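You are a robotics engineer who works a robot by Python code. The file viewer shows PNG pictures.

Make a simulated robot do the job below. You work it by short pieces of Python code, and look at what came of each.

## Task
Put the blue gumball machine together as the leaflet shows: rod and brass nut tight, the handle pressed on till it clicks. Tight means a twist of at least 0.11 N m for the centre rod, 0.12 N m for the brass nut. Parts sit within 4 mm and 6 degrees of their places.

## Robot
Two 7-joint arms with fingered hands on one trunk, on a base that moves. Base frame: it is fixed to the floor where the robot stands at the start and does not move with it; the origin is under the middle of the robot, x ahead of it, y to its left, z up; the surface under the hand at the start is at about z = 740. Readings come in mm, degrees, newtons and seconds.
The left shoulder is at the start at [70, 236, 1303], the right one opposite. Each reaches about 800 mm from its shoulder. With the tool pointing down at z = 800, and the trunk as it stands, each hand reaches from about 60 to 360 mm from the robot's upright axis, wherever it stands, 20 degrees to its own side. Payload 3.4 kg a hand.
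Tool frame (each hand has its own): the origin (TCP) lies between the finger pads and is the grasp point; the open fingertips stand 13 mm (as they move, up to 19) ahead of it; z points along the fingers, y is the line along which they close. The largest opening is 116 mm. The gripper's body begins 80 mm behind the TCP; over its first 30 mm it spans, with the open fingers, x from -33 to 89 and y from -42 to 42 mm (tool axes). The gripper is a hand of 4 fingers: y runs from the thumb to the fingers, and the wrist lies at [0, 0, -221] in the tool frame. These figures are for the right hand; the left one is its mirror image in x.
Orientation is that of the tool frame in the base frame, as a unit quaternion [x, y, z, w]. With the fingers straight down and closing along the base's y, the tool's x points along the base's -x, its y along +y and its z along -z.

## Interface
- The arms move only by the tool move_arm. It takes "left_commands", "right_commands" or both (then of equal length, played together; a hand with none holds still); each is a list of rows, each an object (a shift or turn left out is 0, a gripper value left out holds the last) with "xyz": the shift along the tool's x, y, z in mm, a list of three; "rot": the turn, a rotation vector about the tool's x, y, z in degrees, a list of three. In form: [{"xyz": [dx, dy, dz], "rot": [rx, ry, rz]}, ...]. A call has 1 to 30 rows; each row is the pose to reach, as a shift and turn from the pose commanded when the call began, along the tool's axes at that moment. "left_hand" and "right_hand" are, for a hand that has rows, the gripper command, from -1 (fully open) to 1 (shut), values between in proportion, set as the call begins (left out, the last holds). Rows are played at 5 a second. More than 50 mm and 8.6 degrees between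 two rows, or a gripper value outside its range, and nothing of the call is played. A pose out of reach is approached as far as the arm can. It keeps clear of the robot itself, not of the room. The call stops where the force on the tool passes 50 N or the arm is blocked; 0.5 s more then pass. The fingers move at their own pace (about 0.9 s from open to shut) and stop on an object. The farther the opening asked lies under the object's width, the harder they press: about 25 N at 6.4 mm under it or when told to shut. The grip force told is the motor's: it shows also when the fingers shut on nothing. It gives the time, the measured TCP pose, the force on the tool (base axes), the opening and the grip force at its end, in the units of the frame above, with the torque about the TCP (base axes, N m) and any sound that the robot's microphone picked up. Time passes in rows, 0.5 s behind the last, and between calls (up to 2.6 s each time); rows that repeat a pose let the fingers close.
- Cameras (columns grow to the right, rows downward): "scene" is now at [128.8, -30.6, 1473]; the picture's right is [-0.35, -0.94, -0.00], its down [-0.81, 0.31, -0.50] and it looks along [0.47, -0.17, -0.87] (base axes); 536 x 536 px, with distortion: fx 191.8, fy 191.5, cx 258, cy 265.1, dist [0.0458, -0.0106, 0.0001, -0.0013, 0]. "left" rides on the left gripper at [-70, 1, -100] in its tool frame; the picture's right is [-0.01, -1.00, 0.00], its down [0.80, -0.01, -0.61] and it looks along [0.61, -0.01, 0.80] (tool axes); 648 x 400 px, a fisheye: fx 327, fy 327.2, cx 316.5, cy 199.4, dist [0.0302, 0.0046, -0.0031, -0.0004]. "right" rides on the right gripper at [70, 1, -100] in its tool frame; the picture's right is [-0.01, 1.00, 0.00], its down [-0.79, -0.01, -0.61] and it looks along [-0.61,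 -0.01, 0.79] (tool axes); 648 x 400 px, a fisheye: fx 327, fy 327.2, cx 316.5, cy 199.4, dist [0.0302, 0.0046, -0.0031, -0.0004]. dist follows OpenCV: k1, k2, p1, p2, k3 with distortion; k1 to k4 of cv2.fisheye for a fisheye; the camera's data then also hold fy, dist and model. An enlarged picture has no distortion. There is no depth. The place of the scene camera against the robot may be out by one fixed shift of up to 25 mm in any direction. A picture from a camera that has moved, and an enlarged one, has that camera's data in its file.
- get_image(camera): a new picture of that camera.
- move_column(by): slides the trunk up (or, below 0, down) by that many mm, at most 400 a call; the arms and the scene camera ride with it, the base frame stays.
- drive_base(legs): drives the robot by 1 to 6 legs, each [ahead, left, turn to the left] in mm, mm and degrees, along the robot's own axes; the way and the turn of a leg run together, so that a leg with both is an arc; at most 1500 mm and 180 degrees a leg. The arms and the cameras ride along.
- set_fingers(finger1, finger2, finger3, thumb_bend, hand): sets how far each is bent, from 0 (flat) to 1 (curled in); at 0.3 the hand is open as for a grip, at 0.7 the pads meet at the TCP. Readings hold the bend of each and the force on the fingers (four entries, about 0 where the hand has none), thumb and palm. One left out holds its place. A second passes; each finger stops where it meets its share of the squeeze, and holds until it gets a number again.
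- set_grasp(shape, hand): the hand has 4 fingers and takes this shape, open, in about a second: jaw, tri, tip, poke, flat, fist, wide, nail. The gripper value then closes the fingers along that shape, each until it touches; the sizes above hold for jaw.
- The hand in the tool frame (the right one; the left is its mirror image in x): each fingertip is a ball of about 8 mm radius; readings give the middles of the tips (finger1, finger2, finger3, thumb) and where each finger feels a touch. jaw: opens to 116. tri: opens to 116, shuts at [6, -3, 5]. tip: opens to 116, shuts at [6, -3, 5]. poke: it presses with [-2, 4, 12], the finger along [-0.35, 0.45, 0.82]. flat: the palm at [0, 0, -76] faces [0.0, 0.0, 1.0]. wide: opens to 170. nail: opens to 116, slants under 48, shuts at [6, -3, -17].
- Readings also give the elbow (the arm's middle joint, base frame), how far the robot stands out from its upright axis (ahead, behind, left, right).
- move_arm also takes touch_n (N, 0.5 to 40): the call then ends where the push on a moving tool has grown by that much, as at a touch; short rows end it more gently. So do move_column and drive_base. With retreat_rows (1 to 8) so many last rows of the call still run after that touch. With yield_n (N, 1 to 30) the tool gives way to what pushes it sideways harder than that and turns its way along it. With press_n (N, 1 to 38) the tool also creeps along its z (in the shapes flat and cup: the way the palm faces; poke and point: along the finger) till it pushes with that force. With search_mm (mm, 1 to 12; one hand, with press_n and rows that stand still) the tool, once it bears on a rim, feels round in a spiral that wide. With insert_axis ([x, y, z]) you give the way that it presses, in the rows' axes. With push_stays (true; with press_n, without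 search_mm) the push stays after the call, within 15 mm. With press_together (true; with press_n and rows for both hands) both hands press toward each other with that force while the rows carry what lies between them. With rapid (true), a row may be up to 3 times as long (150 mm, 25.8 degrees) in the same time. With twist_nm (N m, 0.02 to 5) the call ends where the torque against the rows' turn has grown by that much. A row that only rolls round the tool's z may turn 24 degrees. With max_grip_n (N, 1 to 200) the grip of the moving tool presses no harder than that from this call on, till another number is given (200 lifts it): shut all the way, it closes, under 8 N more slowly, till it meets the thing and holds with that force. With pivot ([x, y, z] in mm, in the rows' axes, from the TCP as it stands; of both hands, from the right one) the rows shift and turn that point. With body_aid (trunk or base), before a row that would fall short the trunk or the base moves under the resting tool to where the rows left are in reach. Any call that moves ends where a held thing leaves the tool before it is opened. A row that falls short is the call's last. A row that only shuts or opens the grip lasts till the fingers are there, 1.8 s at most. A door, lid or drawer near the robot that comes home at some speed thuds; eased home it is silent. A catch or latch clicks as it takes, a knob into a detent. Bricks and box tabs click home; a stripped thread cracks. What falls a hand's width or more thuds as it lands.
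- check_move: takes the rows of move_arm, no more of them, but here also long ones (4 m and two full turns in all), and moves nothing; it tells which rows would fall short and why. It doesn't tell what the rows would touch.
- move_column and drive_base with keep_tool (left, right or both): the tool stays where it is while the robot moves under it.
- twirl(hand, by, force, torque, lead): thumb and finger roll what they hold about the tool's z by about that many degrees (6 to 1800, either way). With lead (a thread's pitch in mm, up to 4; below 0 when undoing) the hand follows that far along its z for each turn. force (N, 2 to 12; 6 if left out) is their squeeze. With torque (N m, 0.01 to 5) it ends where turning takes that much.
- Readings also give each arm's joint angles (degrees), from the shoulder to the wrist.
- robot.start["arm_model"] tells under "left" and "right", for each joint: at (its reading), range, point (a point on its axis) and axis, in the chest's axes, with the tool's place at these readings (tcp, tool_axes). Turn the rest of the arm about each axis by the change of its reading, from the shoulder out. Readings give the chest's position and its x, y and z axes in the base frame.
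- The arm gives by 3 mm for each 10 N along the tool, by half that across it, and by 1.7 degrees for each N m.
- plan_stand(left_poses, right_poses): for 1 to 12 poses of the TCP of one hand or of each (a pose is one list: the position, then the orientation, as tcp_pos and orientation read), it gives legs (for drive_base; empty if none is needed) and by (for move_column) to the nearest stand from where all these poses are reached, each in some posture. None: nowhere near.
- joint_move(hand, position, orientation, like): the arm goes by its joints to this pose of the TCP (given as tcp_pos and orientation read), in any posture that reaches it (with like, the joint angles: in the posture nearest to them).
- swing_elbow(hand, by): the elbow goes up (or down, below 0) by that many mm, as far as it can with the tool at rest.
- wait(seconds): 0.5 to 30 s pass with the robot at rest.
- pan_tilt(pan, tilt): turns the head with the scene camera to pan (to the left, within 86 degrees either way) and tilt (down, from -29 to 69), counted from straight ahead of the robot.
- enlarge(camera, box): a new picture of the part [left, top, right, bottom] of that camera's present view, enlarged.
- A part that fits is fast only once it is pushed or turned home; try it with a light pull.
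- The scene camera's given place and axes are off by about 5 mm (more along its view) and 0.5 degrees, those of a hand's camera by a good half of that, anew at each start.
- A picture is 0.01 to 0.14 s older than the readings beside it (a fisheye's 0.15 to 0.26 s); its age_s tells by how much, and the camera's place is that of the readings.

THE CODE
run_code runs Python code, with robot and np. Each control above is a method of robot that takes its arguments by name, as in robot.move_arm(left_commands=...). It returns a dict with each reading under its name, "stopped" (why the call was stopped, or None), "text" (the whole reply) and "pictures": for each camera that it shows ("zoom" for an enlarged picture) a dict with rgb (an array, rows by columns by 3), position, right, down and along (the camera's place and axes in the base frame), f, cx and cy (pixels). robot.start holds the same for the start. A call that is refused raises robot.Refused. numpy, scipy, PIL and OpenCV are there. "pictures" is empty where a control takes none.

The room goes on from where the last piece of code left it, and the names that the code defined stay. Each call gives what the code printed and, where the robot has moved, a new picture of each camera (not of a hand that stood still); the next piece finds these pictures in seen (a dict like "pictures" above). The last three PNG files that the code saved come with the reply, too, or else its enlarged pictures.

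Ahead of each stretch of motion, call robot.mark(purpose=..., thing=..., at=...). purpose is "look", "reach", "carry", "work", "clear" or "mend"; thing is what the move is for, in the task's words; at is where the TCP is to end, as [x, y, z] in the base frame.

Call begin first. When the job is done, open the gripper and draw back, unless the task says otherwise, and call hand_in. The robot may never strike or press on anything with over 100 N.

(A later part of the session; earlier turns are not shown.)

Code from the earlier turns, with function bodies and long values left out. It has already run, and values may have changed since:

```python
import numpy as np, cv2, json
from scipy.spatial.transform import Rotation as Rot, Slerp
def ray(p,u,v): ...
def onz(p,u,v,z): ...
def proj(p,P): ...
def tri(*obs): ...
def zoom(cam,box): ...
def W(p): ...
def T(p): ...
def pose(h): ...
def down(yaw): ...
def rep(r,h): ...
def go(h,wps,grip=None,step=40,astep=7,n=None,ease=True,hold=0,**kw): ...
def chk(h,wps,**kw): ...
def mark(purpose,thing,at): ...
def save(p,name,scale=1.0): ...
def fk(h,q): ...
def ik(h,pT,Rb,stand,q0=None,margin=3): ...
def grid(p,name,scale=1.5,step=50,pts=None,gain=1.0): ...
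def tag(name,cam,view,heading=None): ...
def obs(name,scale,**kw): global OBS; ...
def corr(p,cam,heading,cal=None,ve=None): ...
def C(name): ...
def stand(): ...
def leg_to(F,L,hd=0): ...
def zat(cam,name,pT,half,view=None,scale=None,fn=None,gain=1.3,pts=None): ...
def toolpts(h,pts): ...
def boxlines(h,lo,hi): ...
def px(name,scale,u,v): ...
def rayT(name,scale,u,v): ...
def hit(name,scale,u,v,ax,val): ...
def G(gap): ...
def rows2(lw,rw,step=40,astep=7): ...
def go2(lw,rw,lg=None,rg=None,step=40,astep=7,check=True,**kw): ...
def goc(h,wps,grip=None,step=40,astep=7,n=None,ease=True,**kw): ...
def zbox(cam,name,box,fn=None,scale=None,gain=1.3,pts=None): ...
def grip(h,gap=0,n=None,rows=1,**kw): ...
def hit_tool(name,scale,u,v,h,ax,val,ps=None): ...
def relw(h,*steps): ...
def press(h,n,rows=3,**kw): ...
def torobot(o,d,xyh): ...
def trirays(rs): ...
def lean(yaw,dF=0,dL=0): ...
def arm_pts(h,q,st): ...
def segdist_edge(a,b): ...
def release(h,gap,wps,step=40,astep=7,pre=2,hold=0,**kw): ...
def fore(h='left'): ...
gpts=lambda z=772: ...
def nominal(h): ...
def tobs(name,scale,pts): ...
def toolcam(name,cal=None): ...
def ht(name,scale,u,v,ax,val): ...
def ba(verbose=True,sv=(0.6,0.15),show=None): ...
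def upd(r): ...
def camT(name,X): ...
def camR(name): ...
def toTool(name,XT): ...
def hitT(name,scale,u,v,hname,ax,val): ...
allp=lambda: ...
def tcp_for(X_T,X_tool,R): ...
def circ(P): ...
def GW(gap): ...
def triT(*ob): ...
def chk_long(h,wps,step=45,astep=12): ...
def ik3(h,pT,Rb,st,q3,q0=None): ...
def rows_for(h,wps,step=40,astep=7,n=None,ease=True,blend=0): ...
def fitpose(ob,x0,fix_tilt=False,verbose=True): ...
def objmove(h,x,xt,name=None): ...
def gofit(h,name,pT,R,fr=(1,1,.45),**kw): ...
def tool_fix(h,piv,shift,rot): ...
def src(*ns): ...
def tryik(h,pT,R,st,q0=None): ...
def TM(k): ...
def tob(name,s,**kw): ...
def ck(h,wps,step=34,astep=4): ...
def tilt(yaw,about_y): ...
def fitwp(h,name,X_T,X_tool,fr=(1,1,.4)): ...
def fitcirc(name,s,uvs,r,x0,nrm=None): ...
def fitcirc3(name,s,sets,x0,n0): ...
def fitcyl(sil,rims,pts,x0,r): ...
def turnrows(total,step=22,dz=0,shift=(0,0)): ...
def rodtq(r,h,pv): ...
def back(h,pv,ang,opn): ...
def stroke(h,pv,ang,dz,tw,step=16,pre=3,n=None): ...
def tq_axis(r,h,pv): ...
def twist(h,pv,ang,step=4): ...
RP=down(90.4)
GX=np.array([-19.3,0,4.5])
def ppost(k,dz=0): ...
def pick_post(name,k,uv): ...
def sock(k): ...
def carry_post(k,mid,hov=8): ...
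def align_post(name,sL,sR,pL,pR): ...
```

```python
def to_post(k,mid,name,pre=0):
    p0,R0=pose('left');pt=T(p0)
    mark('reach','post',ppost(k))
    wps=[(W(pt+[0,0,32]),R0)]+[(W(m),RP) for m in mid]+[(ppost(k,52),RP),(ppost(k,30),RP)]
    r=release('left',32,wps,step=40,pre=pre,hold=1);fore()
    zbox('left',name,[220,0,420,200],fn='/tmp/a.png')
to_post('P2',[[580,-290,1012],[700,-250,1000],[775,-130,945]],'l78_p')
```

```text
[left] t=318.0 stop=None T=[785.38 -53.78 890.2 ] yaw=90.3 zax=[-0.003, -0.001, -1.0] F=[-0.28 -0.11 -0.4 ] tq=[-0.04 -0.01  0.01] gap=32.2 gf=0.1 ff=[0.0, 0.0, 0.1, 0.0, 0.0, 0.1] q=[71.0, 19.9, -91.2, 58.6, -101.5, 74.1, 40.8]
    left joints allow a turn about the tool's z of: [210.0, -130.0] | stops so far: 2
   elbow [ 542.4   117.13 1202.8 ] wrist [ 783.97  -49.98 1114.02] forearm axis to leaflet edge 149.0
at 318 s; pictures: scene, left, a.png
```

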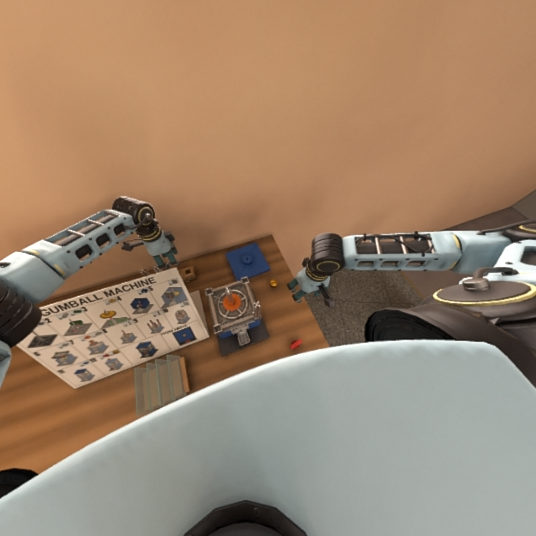

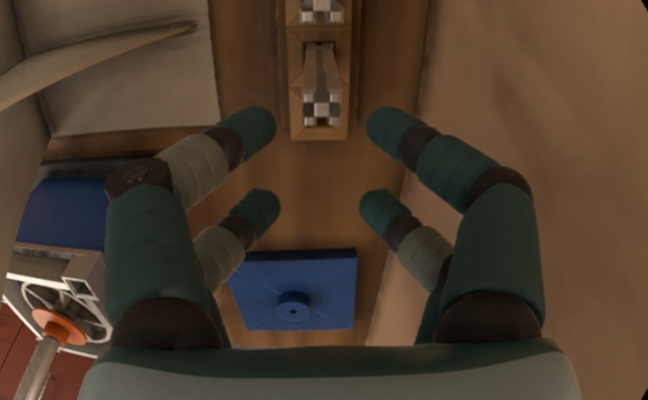

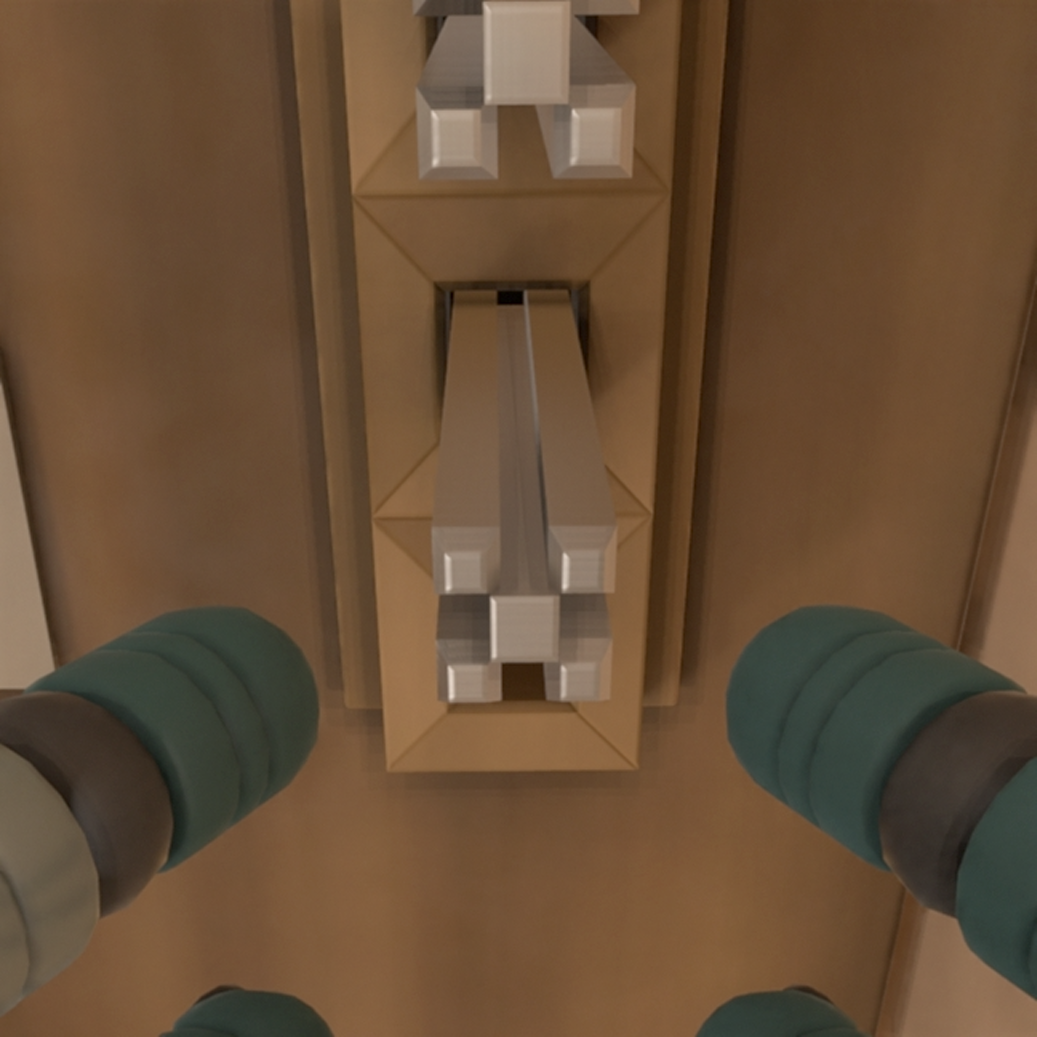

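```python
def pick_post(name,uv,n=8):
    X=hit(name,1.6,*uv,2,867.5);print('post',X)
    wps=fitwp('left',name,[X[0],X[1]+0.7,856.0],GX,fr=(1,1,.4))
    r=goc('left',wps,step=12,grip=G(26))
    r=grip('left',0,n,rows=3)
    ff=r['left_finger forces']
    if min(ff[0],ff[4])<2.5: raise RuntimeError('weak grip')
    return r
r=pick_post('l78_p',(524,629))
r=carry_post('NL',[[770,-130,965],[700,-175,1025],[560,-166,1035],[505,-166,1025]])
zbox('left','l79_p',[220,0,420,200],fn='/tmp/a.png')
zat('scene','s79_p',(496,-147,895),18,fn='/tmp/b.png')
```

```text
post [785.61 -34.63 867.5 ]
left d [  0.5   0.  -29.9]
[left] t=319.3 stop=None T=[784.72 -55.11 858.7 ] yaw=90.4 zax=[-0.003, -0.001, -1.0] F=[0.25 1.28 0.3 ] tq=[-0.01  0.01  0.03] gap=25.7 gf=0.2 ff=[0.1, 0.0, 0.0, 0.0, 0.0, 0.0] q=[68.1, 16.6, -91.9, 52.4, -102.1, 70.8, 38.5]
    left joints allow a turn about the tool's z of: [210.0, -130.0] | stops so far: 2
[left] t=321.0 stop=None T=[784.8 -55.3 858.5] yaw=90.4 zax=[-0.002, -0.003, -1.0] F=[ 0.49 -0.99 -0.3 ] tq=[-0.01  0.04  0.01] gap=7.6 gf=8.5 ff=[6.5, 0.1, 0.0, 0.0, 6.4, 0.1] q=[68.1, 16.6, -91.9, 52.5, -102.1, 70.8, 38.5]
    left joints allow a turn about the tool's z of: [210.0, -130.0] | stops so far: 2
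   tips [[-18.8, 14.0, 4.4], [19.0, 5.5, 3.9], [19.1, -4.7, 3.9], [-18.3, -12.9, 4.3]]
[left] t=324.7 stop=None T=[ 497.27 -165.47  997.5 ] yaw=89.3 zax=[0.004, -0.001, -1.0] F=[ 1.14  0.66 -0.5 ] tq=[-0.01  0.02  0.04] gap=7.5 gf=7.4 ff=[7.0, 0.1, 0.0, 0.1, 7.0, 0.0] q=[75.7, 24.5, -93.4, 128.8, -106.3, 91.0, 103.9]
    left joints allow a turn about the tool's z of: [280.0, -70.0] | stops so far: 2
at 325 s; pictures: scene, left, a.png, b.png
```

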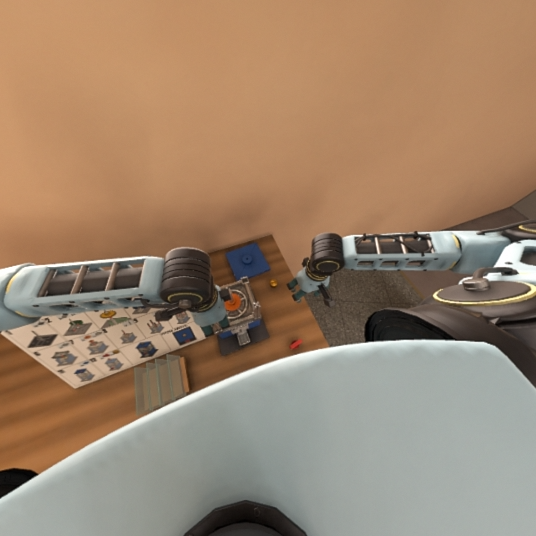

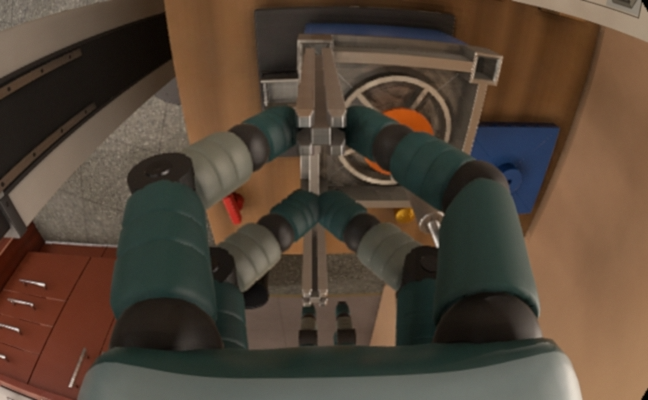

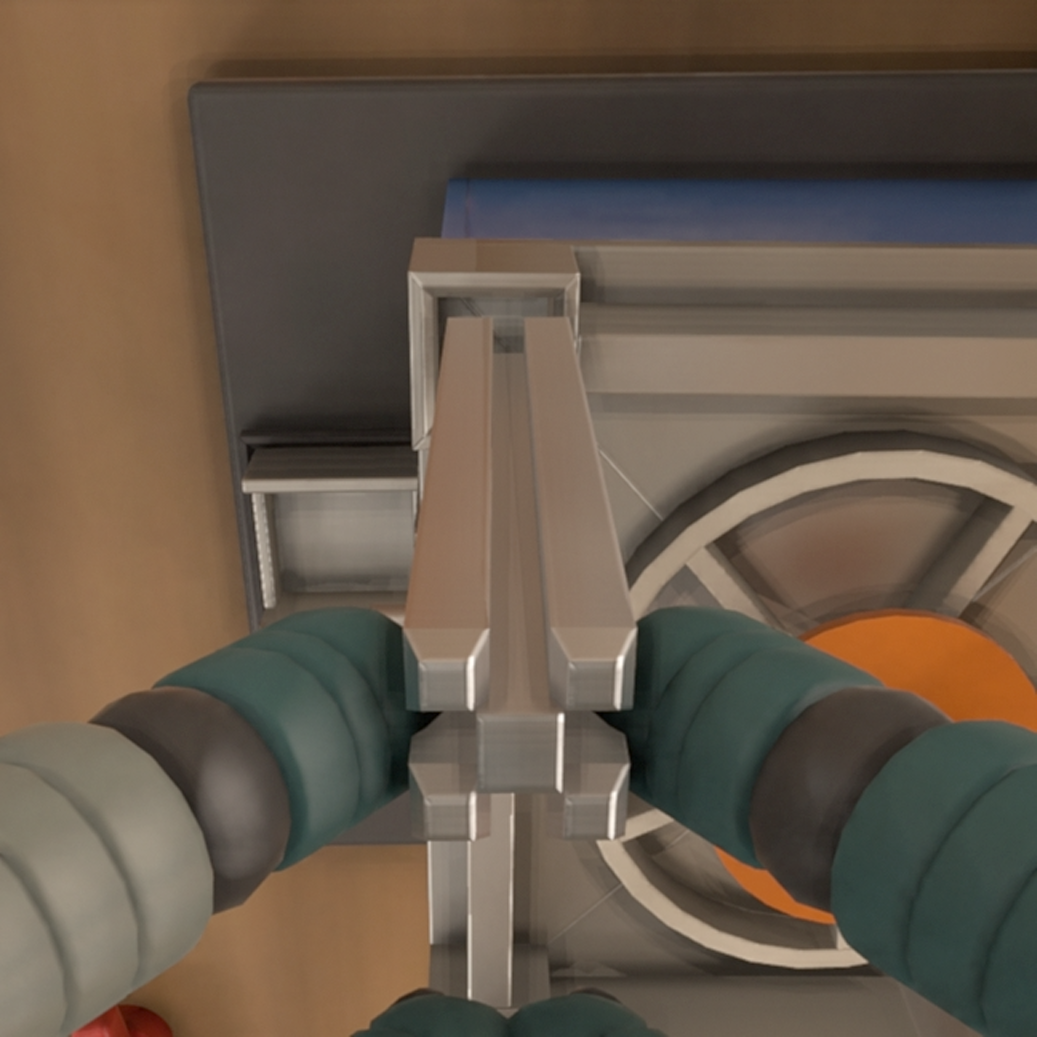

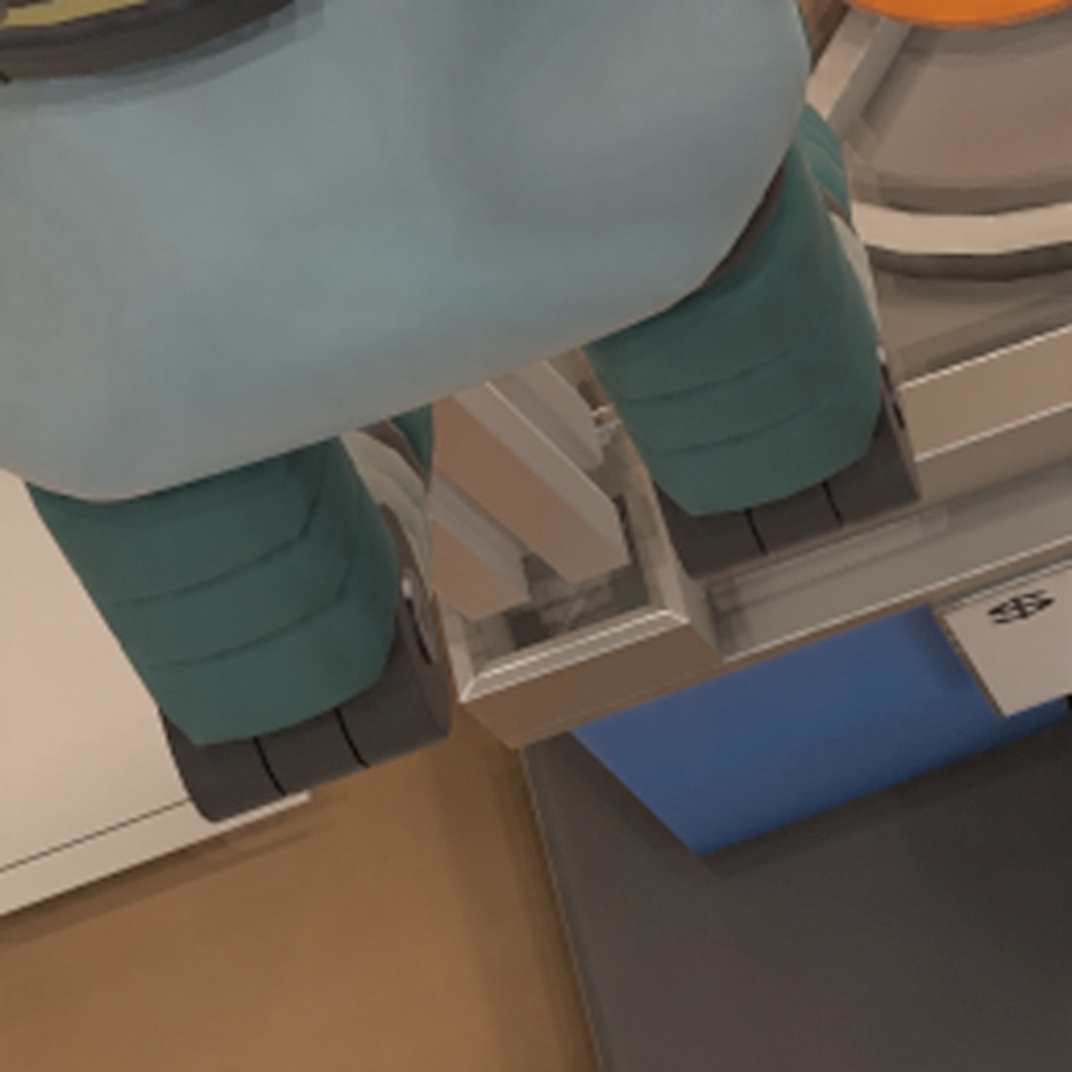

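```python
d,dy=align_post('l79_p',(409,272),(579,273),(448,317),(567,318))
def insert_post(d):
    d=np.clip(np.array(d[:2])*0.85,-3,3)
    return go('left',relw('left',([d[0],d[1],-4],0),([d[0],d[1],-33],0)),step=5,touch_n=4,ease=False)
r=insert_post(d)
zbox('left','l80_p',[220,0,420,200],fn='/tmp/a.png')
```

```text
socket w 23.0 [ 497.2 -146.8  881.6] post w 15.5 [ 498.9 -146.7  892.6] d [ -1.7  -0.1 -11. ] dyaw 0.2
[left] t=326.9 stop=stopped in row 7 (left hand): the force on the tool changed by as much as was asked; the commanded pose now lies on the row's line, as far along as the tool got T=[ 496.2  -166.85  968.3 ] yaw=89.3 zax=[0.004, -0.001, -1.0] F=[ 0.57 -0.64 -1.1 ] tq=[-0.05 -0.01 -0.02] gap=7.6 gf=8.3 ff=[6.1, 0.0, 0.0, 0.0, 6.1, 0.0] q=[73.1, 24.3, -96.9, 127.0, -110.9, 88.4, 103.3]
    left joints allow a turn about the tool's z of: [280.0, -80.0] | stops so far: 2 | stopped in row 7 (left hand): the force on the tool changed by as much as was asked; the commanded pose now lies on the row's line, as far along as the tool got
at 327 s; pictures: scene, left, a.png
```

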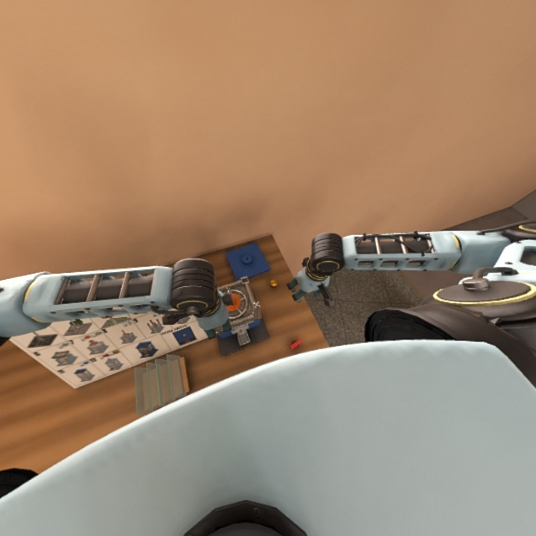

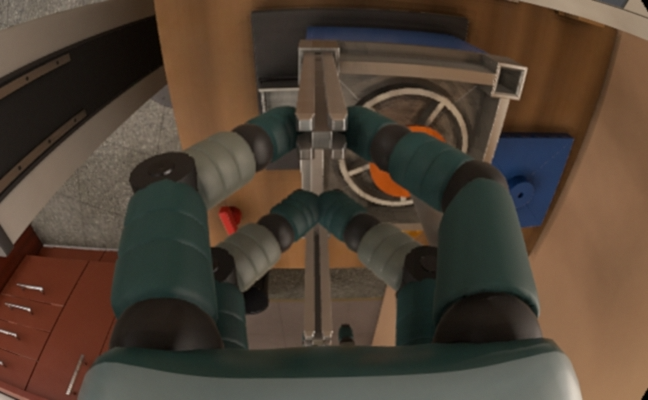

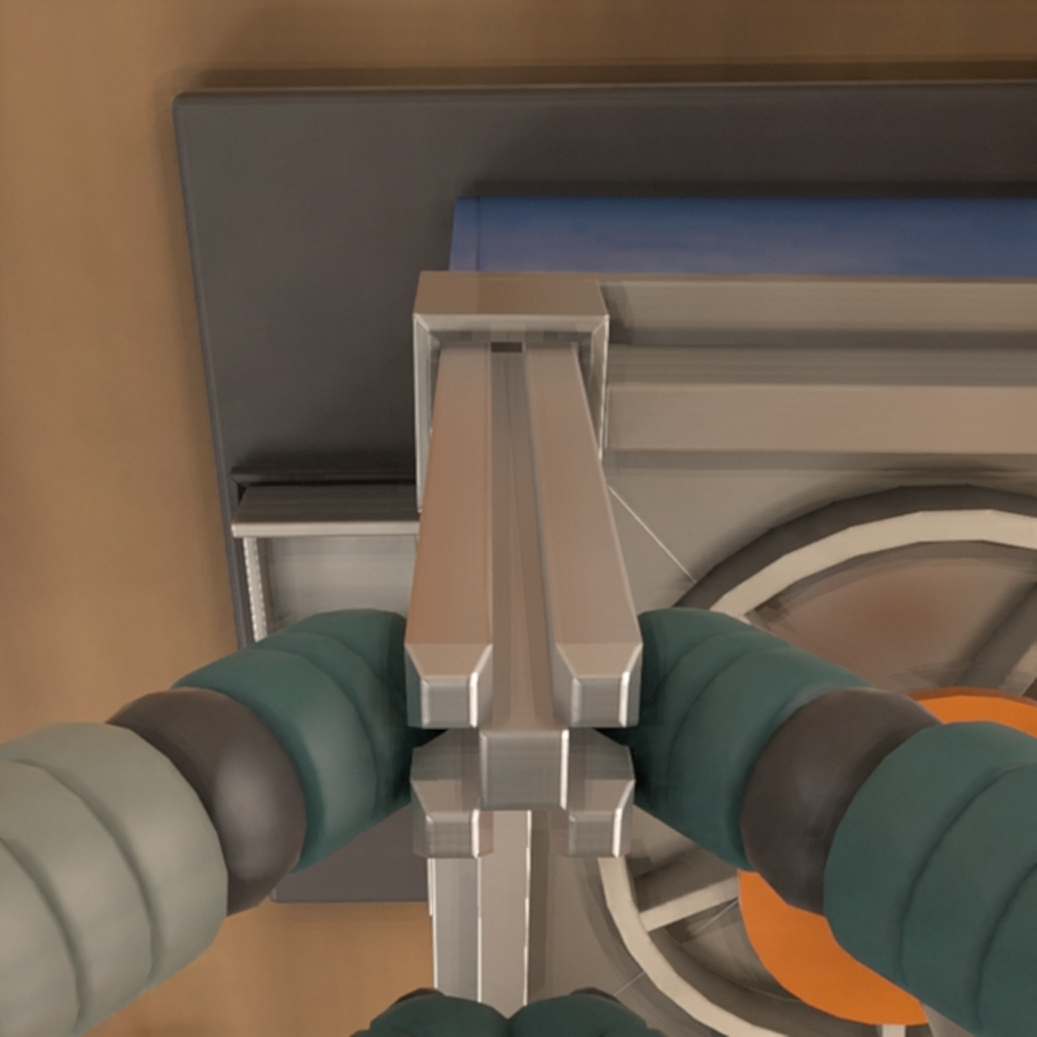

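```python
to_post('P3',[[505,-164,1028],[600,-164,1035],[710,-150,1030],[778,-70,950]],'l81_p',pre=2)
```

```text
[left] t=331.5 stop=None T=[785.97 -10.41 889.  ] yaw=90.3 zax=[-0.009, 0.004, -1.0] F=[ 0.24 -0.34  0.1 ] tq=[ 0.04  0.01 -0.02] gap=33.2 gf=0.2 ff=[0.0, 0.1, 0.0, 0.1, 0.0, 0.0] q=[69.8, 25.6, -89.2, 60.7, -102.2, 74.5, 36.8]
    left joints allow a turn about the tool's z of: [210.0, -140.0] | stops so far: 2
   elbow [ 533.96  140.99 1198.7 ] wrist [ 785.58   -7.51 1111.69] forearm axis to leaflet edge 146.0
at 332 s; pictures: scene, left, a.png
```

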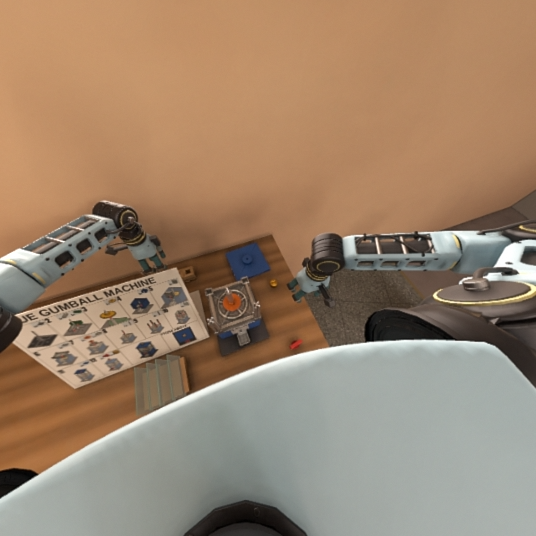

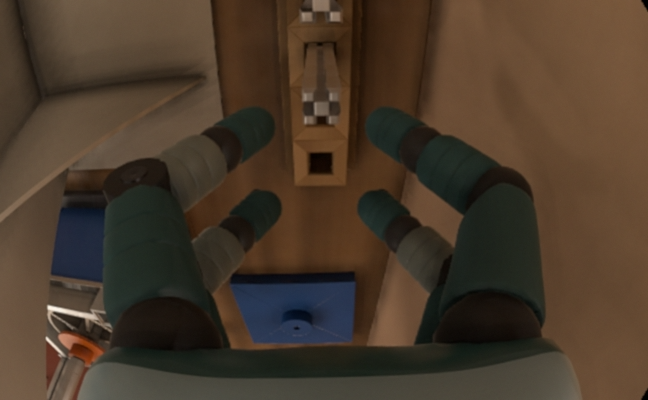

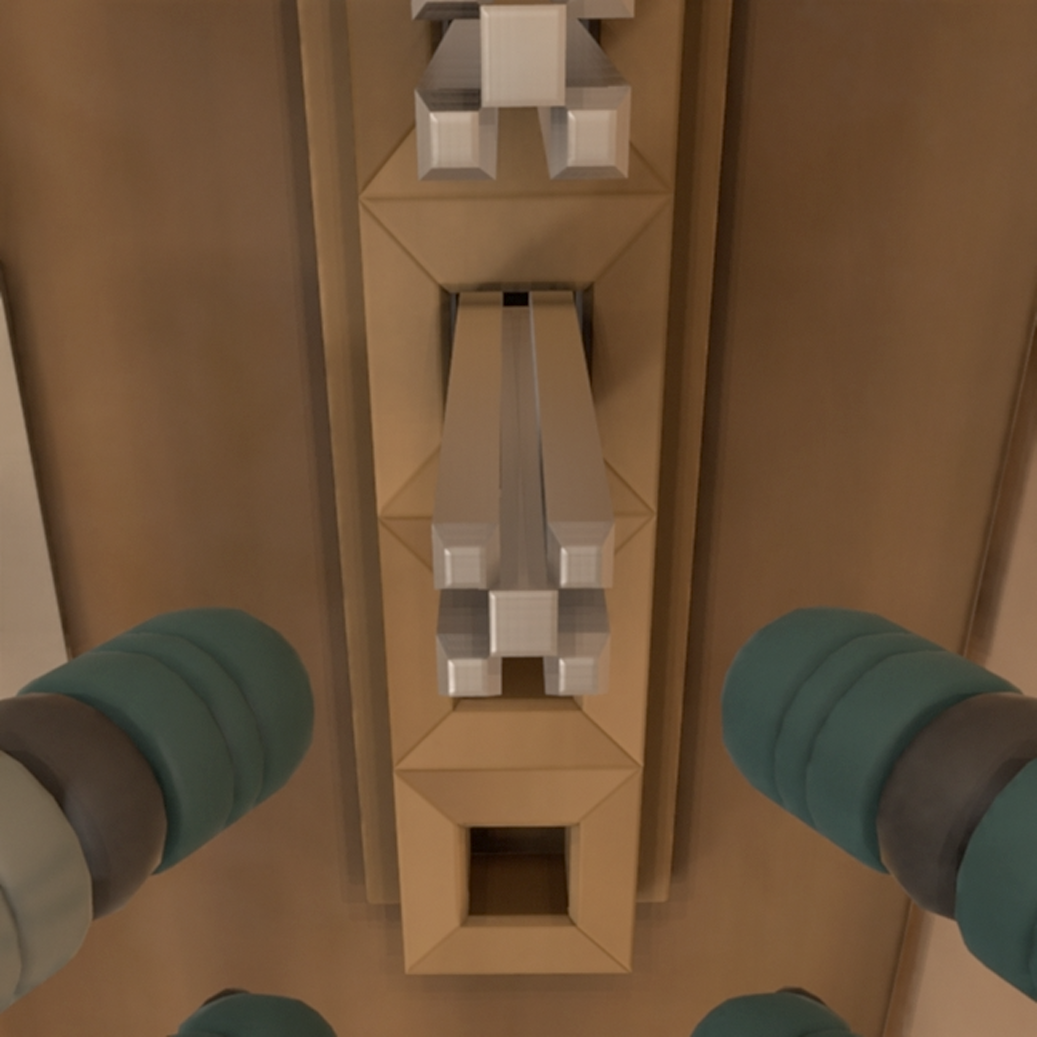

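```python
r=pick_post('l81_p',(523,623))
r=carry_post('FR',[[775,-120,960],[700,-260,1005],[635,-290,1012]])
zbox('left','l82_p',[220,0,420,200],fn='/tmp/a.png')
zat('scene','s82_p',(560,-210,930),42,fn='/tmp/b.png')
```

```text
post [786.32   7.87 867.5 ]
left d [  0.3   1.4 -28.1]
[left] t=332.8 stop=None T=[787.35  -9.55 860.8 ] yaw=90.2 zax=[-0.004, 0.001, -1.0] F=[ 0.25 -1.19  0.2 ] tq=[-0.01 -0.03 -0.01] gap=26.6 gf=0.1 ff=[0.1, 0.1, 0.0, 0.1, 0.0, 0.0] q=[67.3, 23.0, -89.7, 55.6, -102.7, 71.4, 34.7]
    left joints allow a turn about the tool's z of: [200.0, -140.0] | stops so far: 2
[left] t=334.5 stop=None T=[787.46  -9.29 860.4 ] yaw=90.2 zax=[-0.004, 0.001, -1.0] F=[ 0.39 -0.17  0.8 ] tq=[ 0.01 -0.03  0.01] gap=7.1 gf=7.9 ff=[6.4, 0.0, 0.0, 0.1, 6.5, 0.1] q=[67.3, 23.1, -89.8, 55.6, -102.8, 71.3, 34.8]
    left joints allow a turn about the tool's z of: [200.0, -140.0] | stops so far: 2
   tips [[-19.1, 14.0, 4.5], [18.5, 6.1, 4.6], [19.6, -5.2, 3.7], [-19.5, -13.0, 3.5]]
[left] t=338.4 stop=None T=[ 615.57 -294.08  997.8 ] yaw=89.3 zax=[-0.001, 0.003, -1.0] F=[ 1.22 -0.38 -1.3 ] tq=[ 0.    0.02 -0.02] gap=5.8 gf=4.3 ff=[4.0, 0.0, 0.0, 0.0, 3.8, 0.1] q=[77.2, -3.0, -89.3, 81.7, -102.9, 89.6, 83.9]
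    left joints allow a turn about the tool's z of: [250.0, -90.0] | stops so far: 2
at 338 s; pictures: scene, left, a.png, b.png
```

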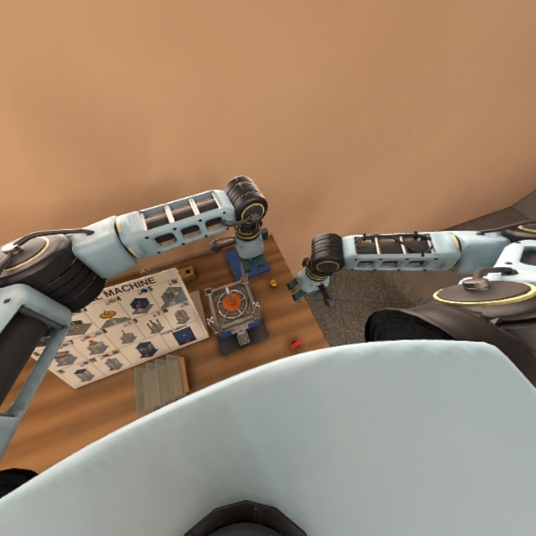

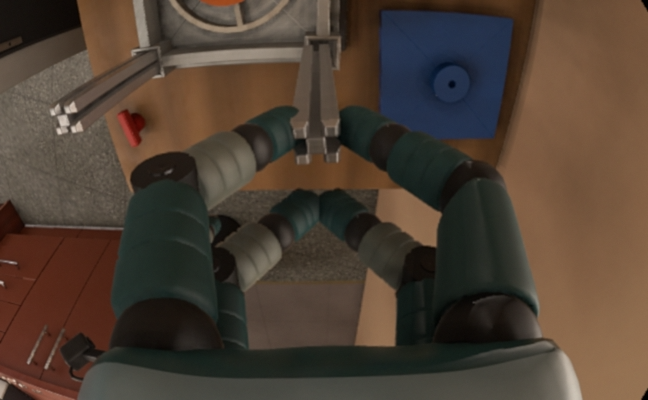

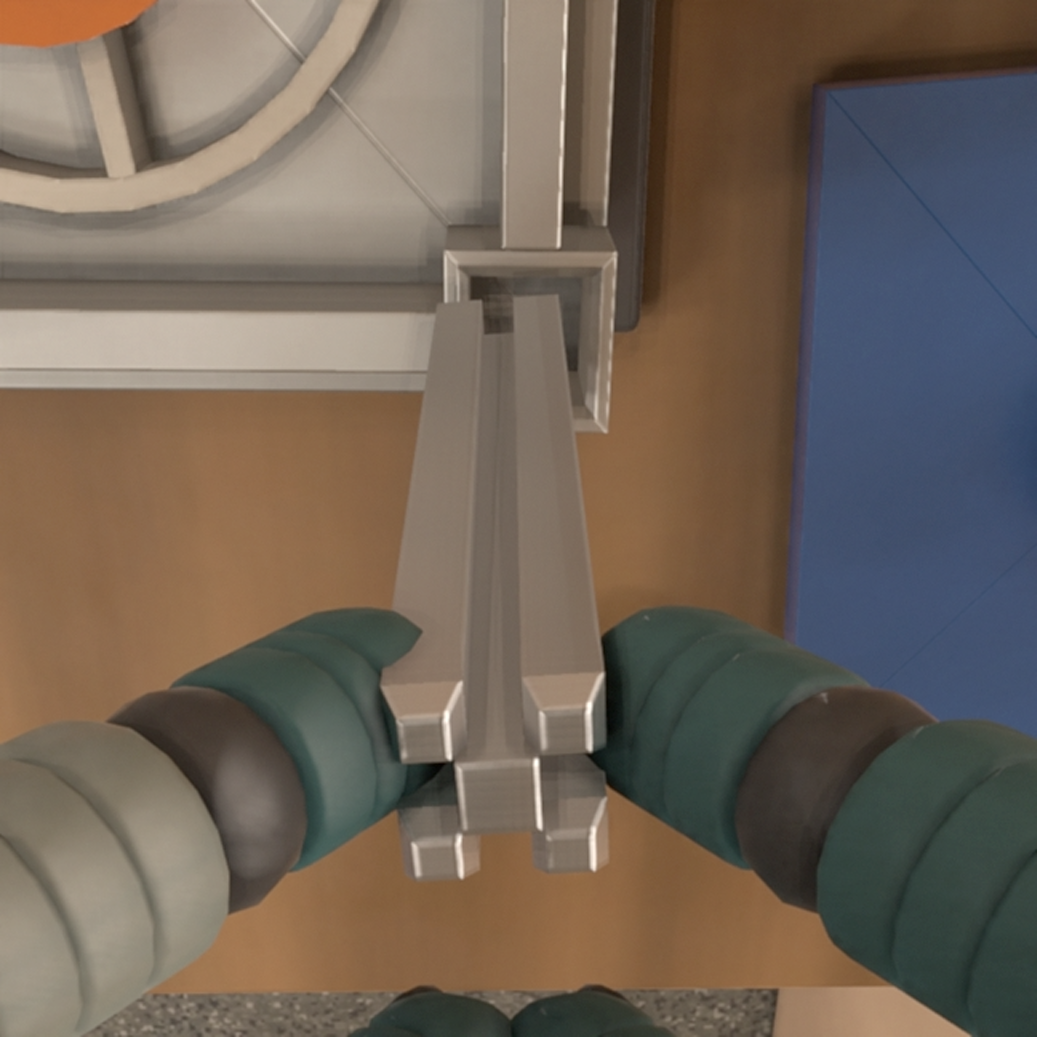

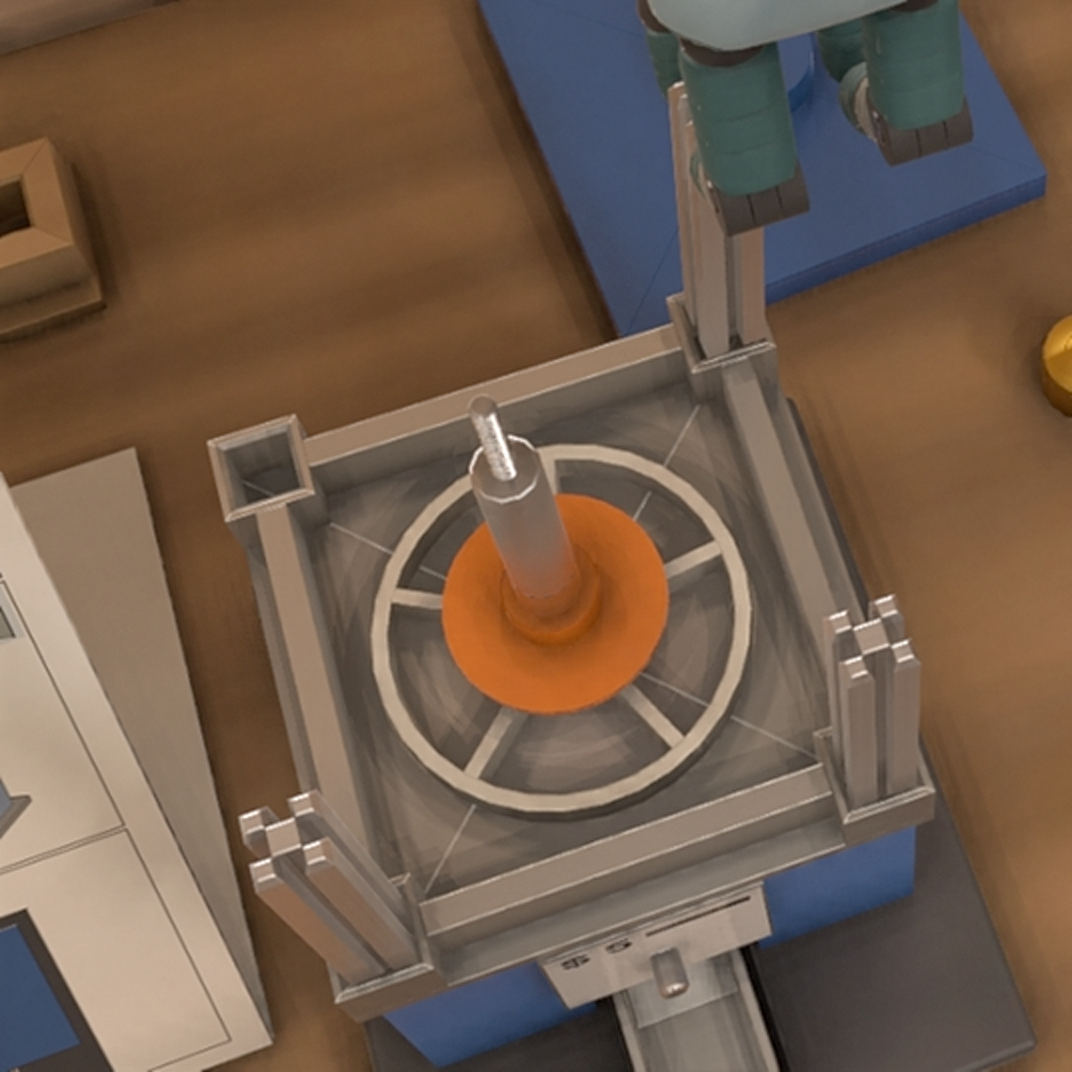

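```python
d,dy=align_post('l82_p',(444,251),(617,252),(438,303),(558,295))
def insert_post(d,dy=0):
    p0,R0=pose('left');piv=p0+R0.apply([-19.5,0,0]);Rz=Rot.from_euler('z',dy,degrees=True)
    p1=piv+Rz.apply(p0-piv)+W([d[0]*.9,d[1]*.9,0]);R1=Rz*R0
    return go('left',[(p1+[0,0,-2],R1),(p1+[0,0,-33],R1)],step=4.5,touch_n=4,ease=False)
r=insert_post(d,dy)
zbox('left','l83_p',[220,0,420,200],fn='/tmp/a.png')
```

```text
socket w 23.1 [ 618.6 -273.8  881.6] post w 15.6 [ 614.2 -274.1  892. ] d [  4.4   0.3 -10.4] dyaw -3.8
[left] t=340.6 stop=stopped in row 8 (left hand): the force on the tool changed by as much as was asked; the commanded pose now lies on the row's line, as far along as the tool got T=[ 620.7  -294.55  971.7 ] yaw=85.7 zax=[0.004, 0.002, -1.0] F=[-1.15 -0.34  1.2 ] tq=[0.03 0.06 0.03] gap=4.9 gf=4.8 ff=[24.7, 0.1, 0.0, 0.0, 3.5, 0.0] q=[75.4, -3.4, -91.6, 79.3, -104.5, 86.7, 78.9]
    left joints allow a turn about the tool's z of: [250.0, -110.0] | stops so far: 2 | stopped in row 8 (left hand): the force on the tool changed by as much as was asked; the commanded pose now lies on the row's line, as far along as the tool got
at 341 s; pictures: scene, left, a.png
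```

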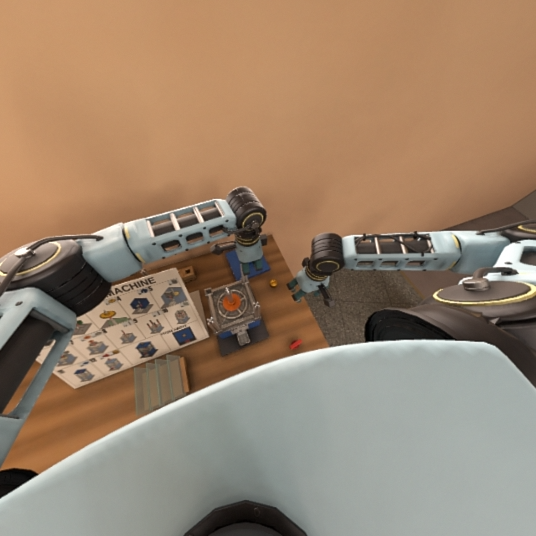

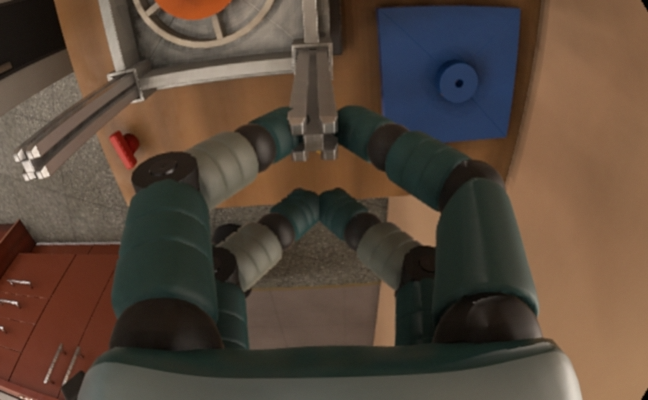

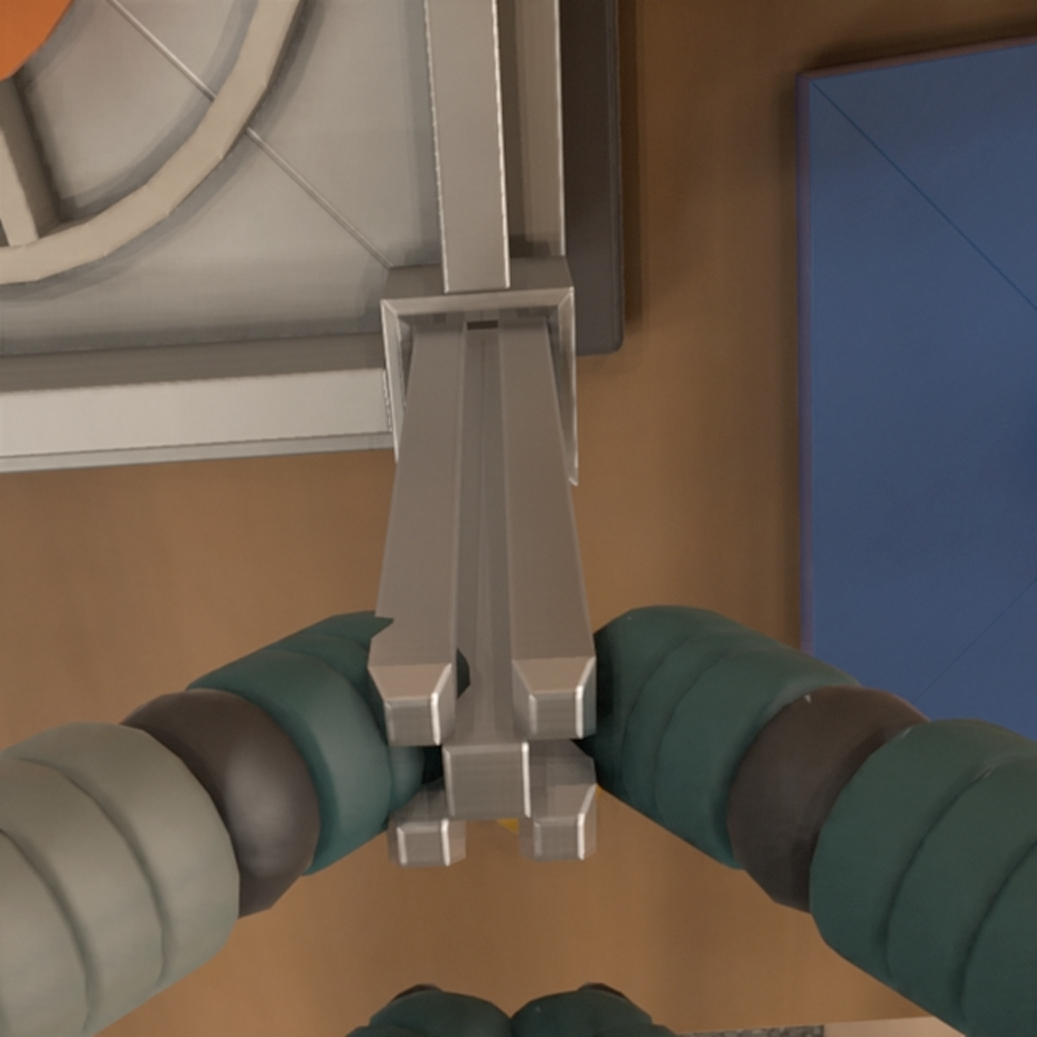

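```python
mark('clear','post',W([625,-292,1010]))
r=grip('left',32,rows=1)
if max(r['left_finger forces'])<1:
    to_post('P4',[[660,-285,1012],[730,-220,995],[780,-60,945]],'l84_p')
    zat('scene','s84_p',(560,-210,930),42,fn='/tmp/b.png')
```

```text
[left] t=342.3 stop=None T=[ 618.88 -295.69  972.2 ] yaw=85.3 zax=[0.002, 0.003, -1.0] F=[ 0.37  0.15 -0.6 ] tq=[-0.02  0.05 -0.02] gap=33.5 gf=0.1 ff=[0.0, 0.0, 0.1, 0.0, 0.0, 0.1] q=[75.4, -3.5, -91.6, 79.2, -104.5, 86.7, 78.7]
    left joints allow a turn about the tool's z of: [250.0, -110.0] | stops so far: 2
   tips [[-19.3, 31.0, 5.2], [19.0, 24.2, 4.5], [19.3, -24.2, 4.8], [-19.1, -23.7, 4.8]]
[left] t=345.8 stop=None T=[787.23  33.45 889.4 ] yaw=90.5 zax=[-0.004, -0.002, -1.0] F=[-0.59  0.41  0.  ] tq=[0.03 0.06 0.01] gap=31.3 gf=0.0 ff=[0.0, 0.0, 0.0, 0.1, 0.0, 0.0] q=[69.7, 31.0, -88.8, 62.0, -101.2, 73.8, 32.9]
    left joints allow a turn about the tool's z of: [200.0, -140.0] | stops so far: 2
   elbow [ 525.5   165.71 1200.6 ] wrist [ 786.3    35.81 1112.88] forearm axis to leaflet edge 147.0
at 346 s; pictures: scene, left, a.png, b.png
```

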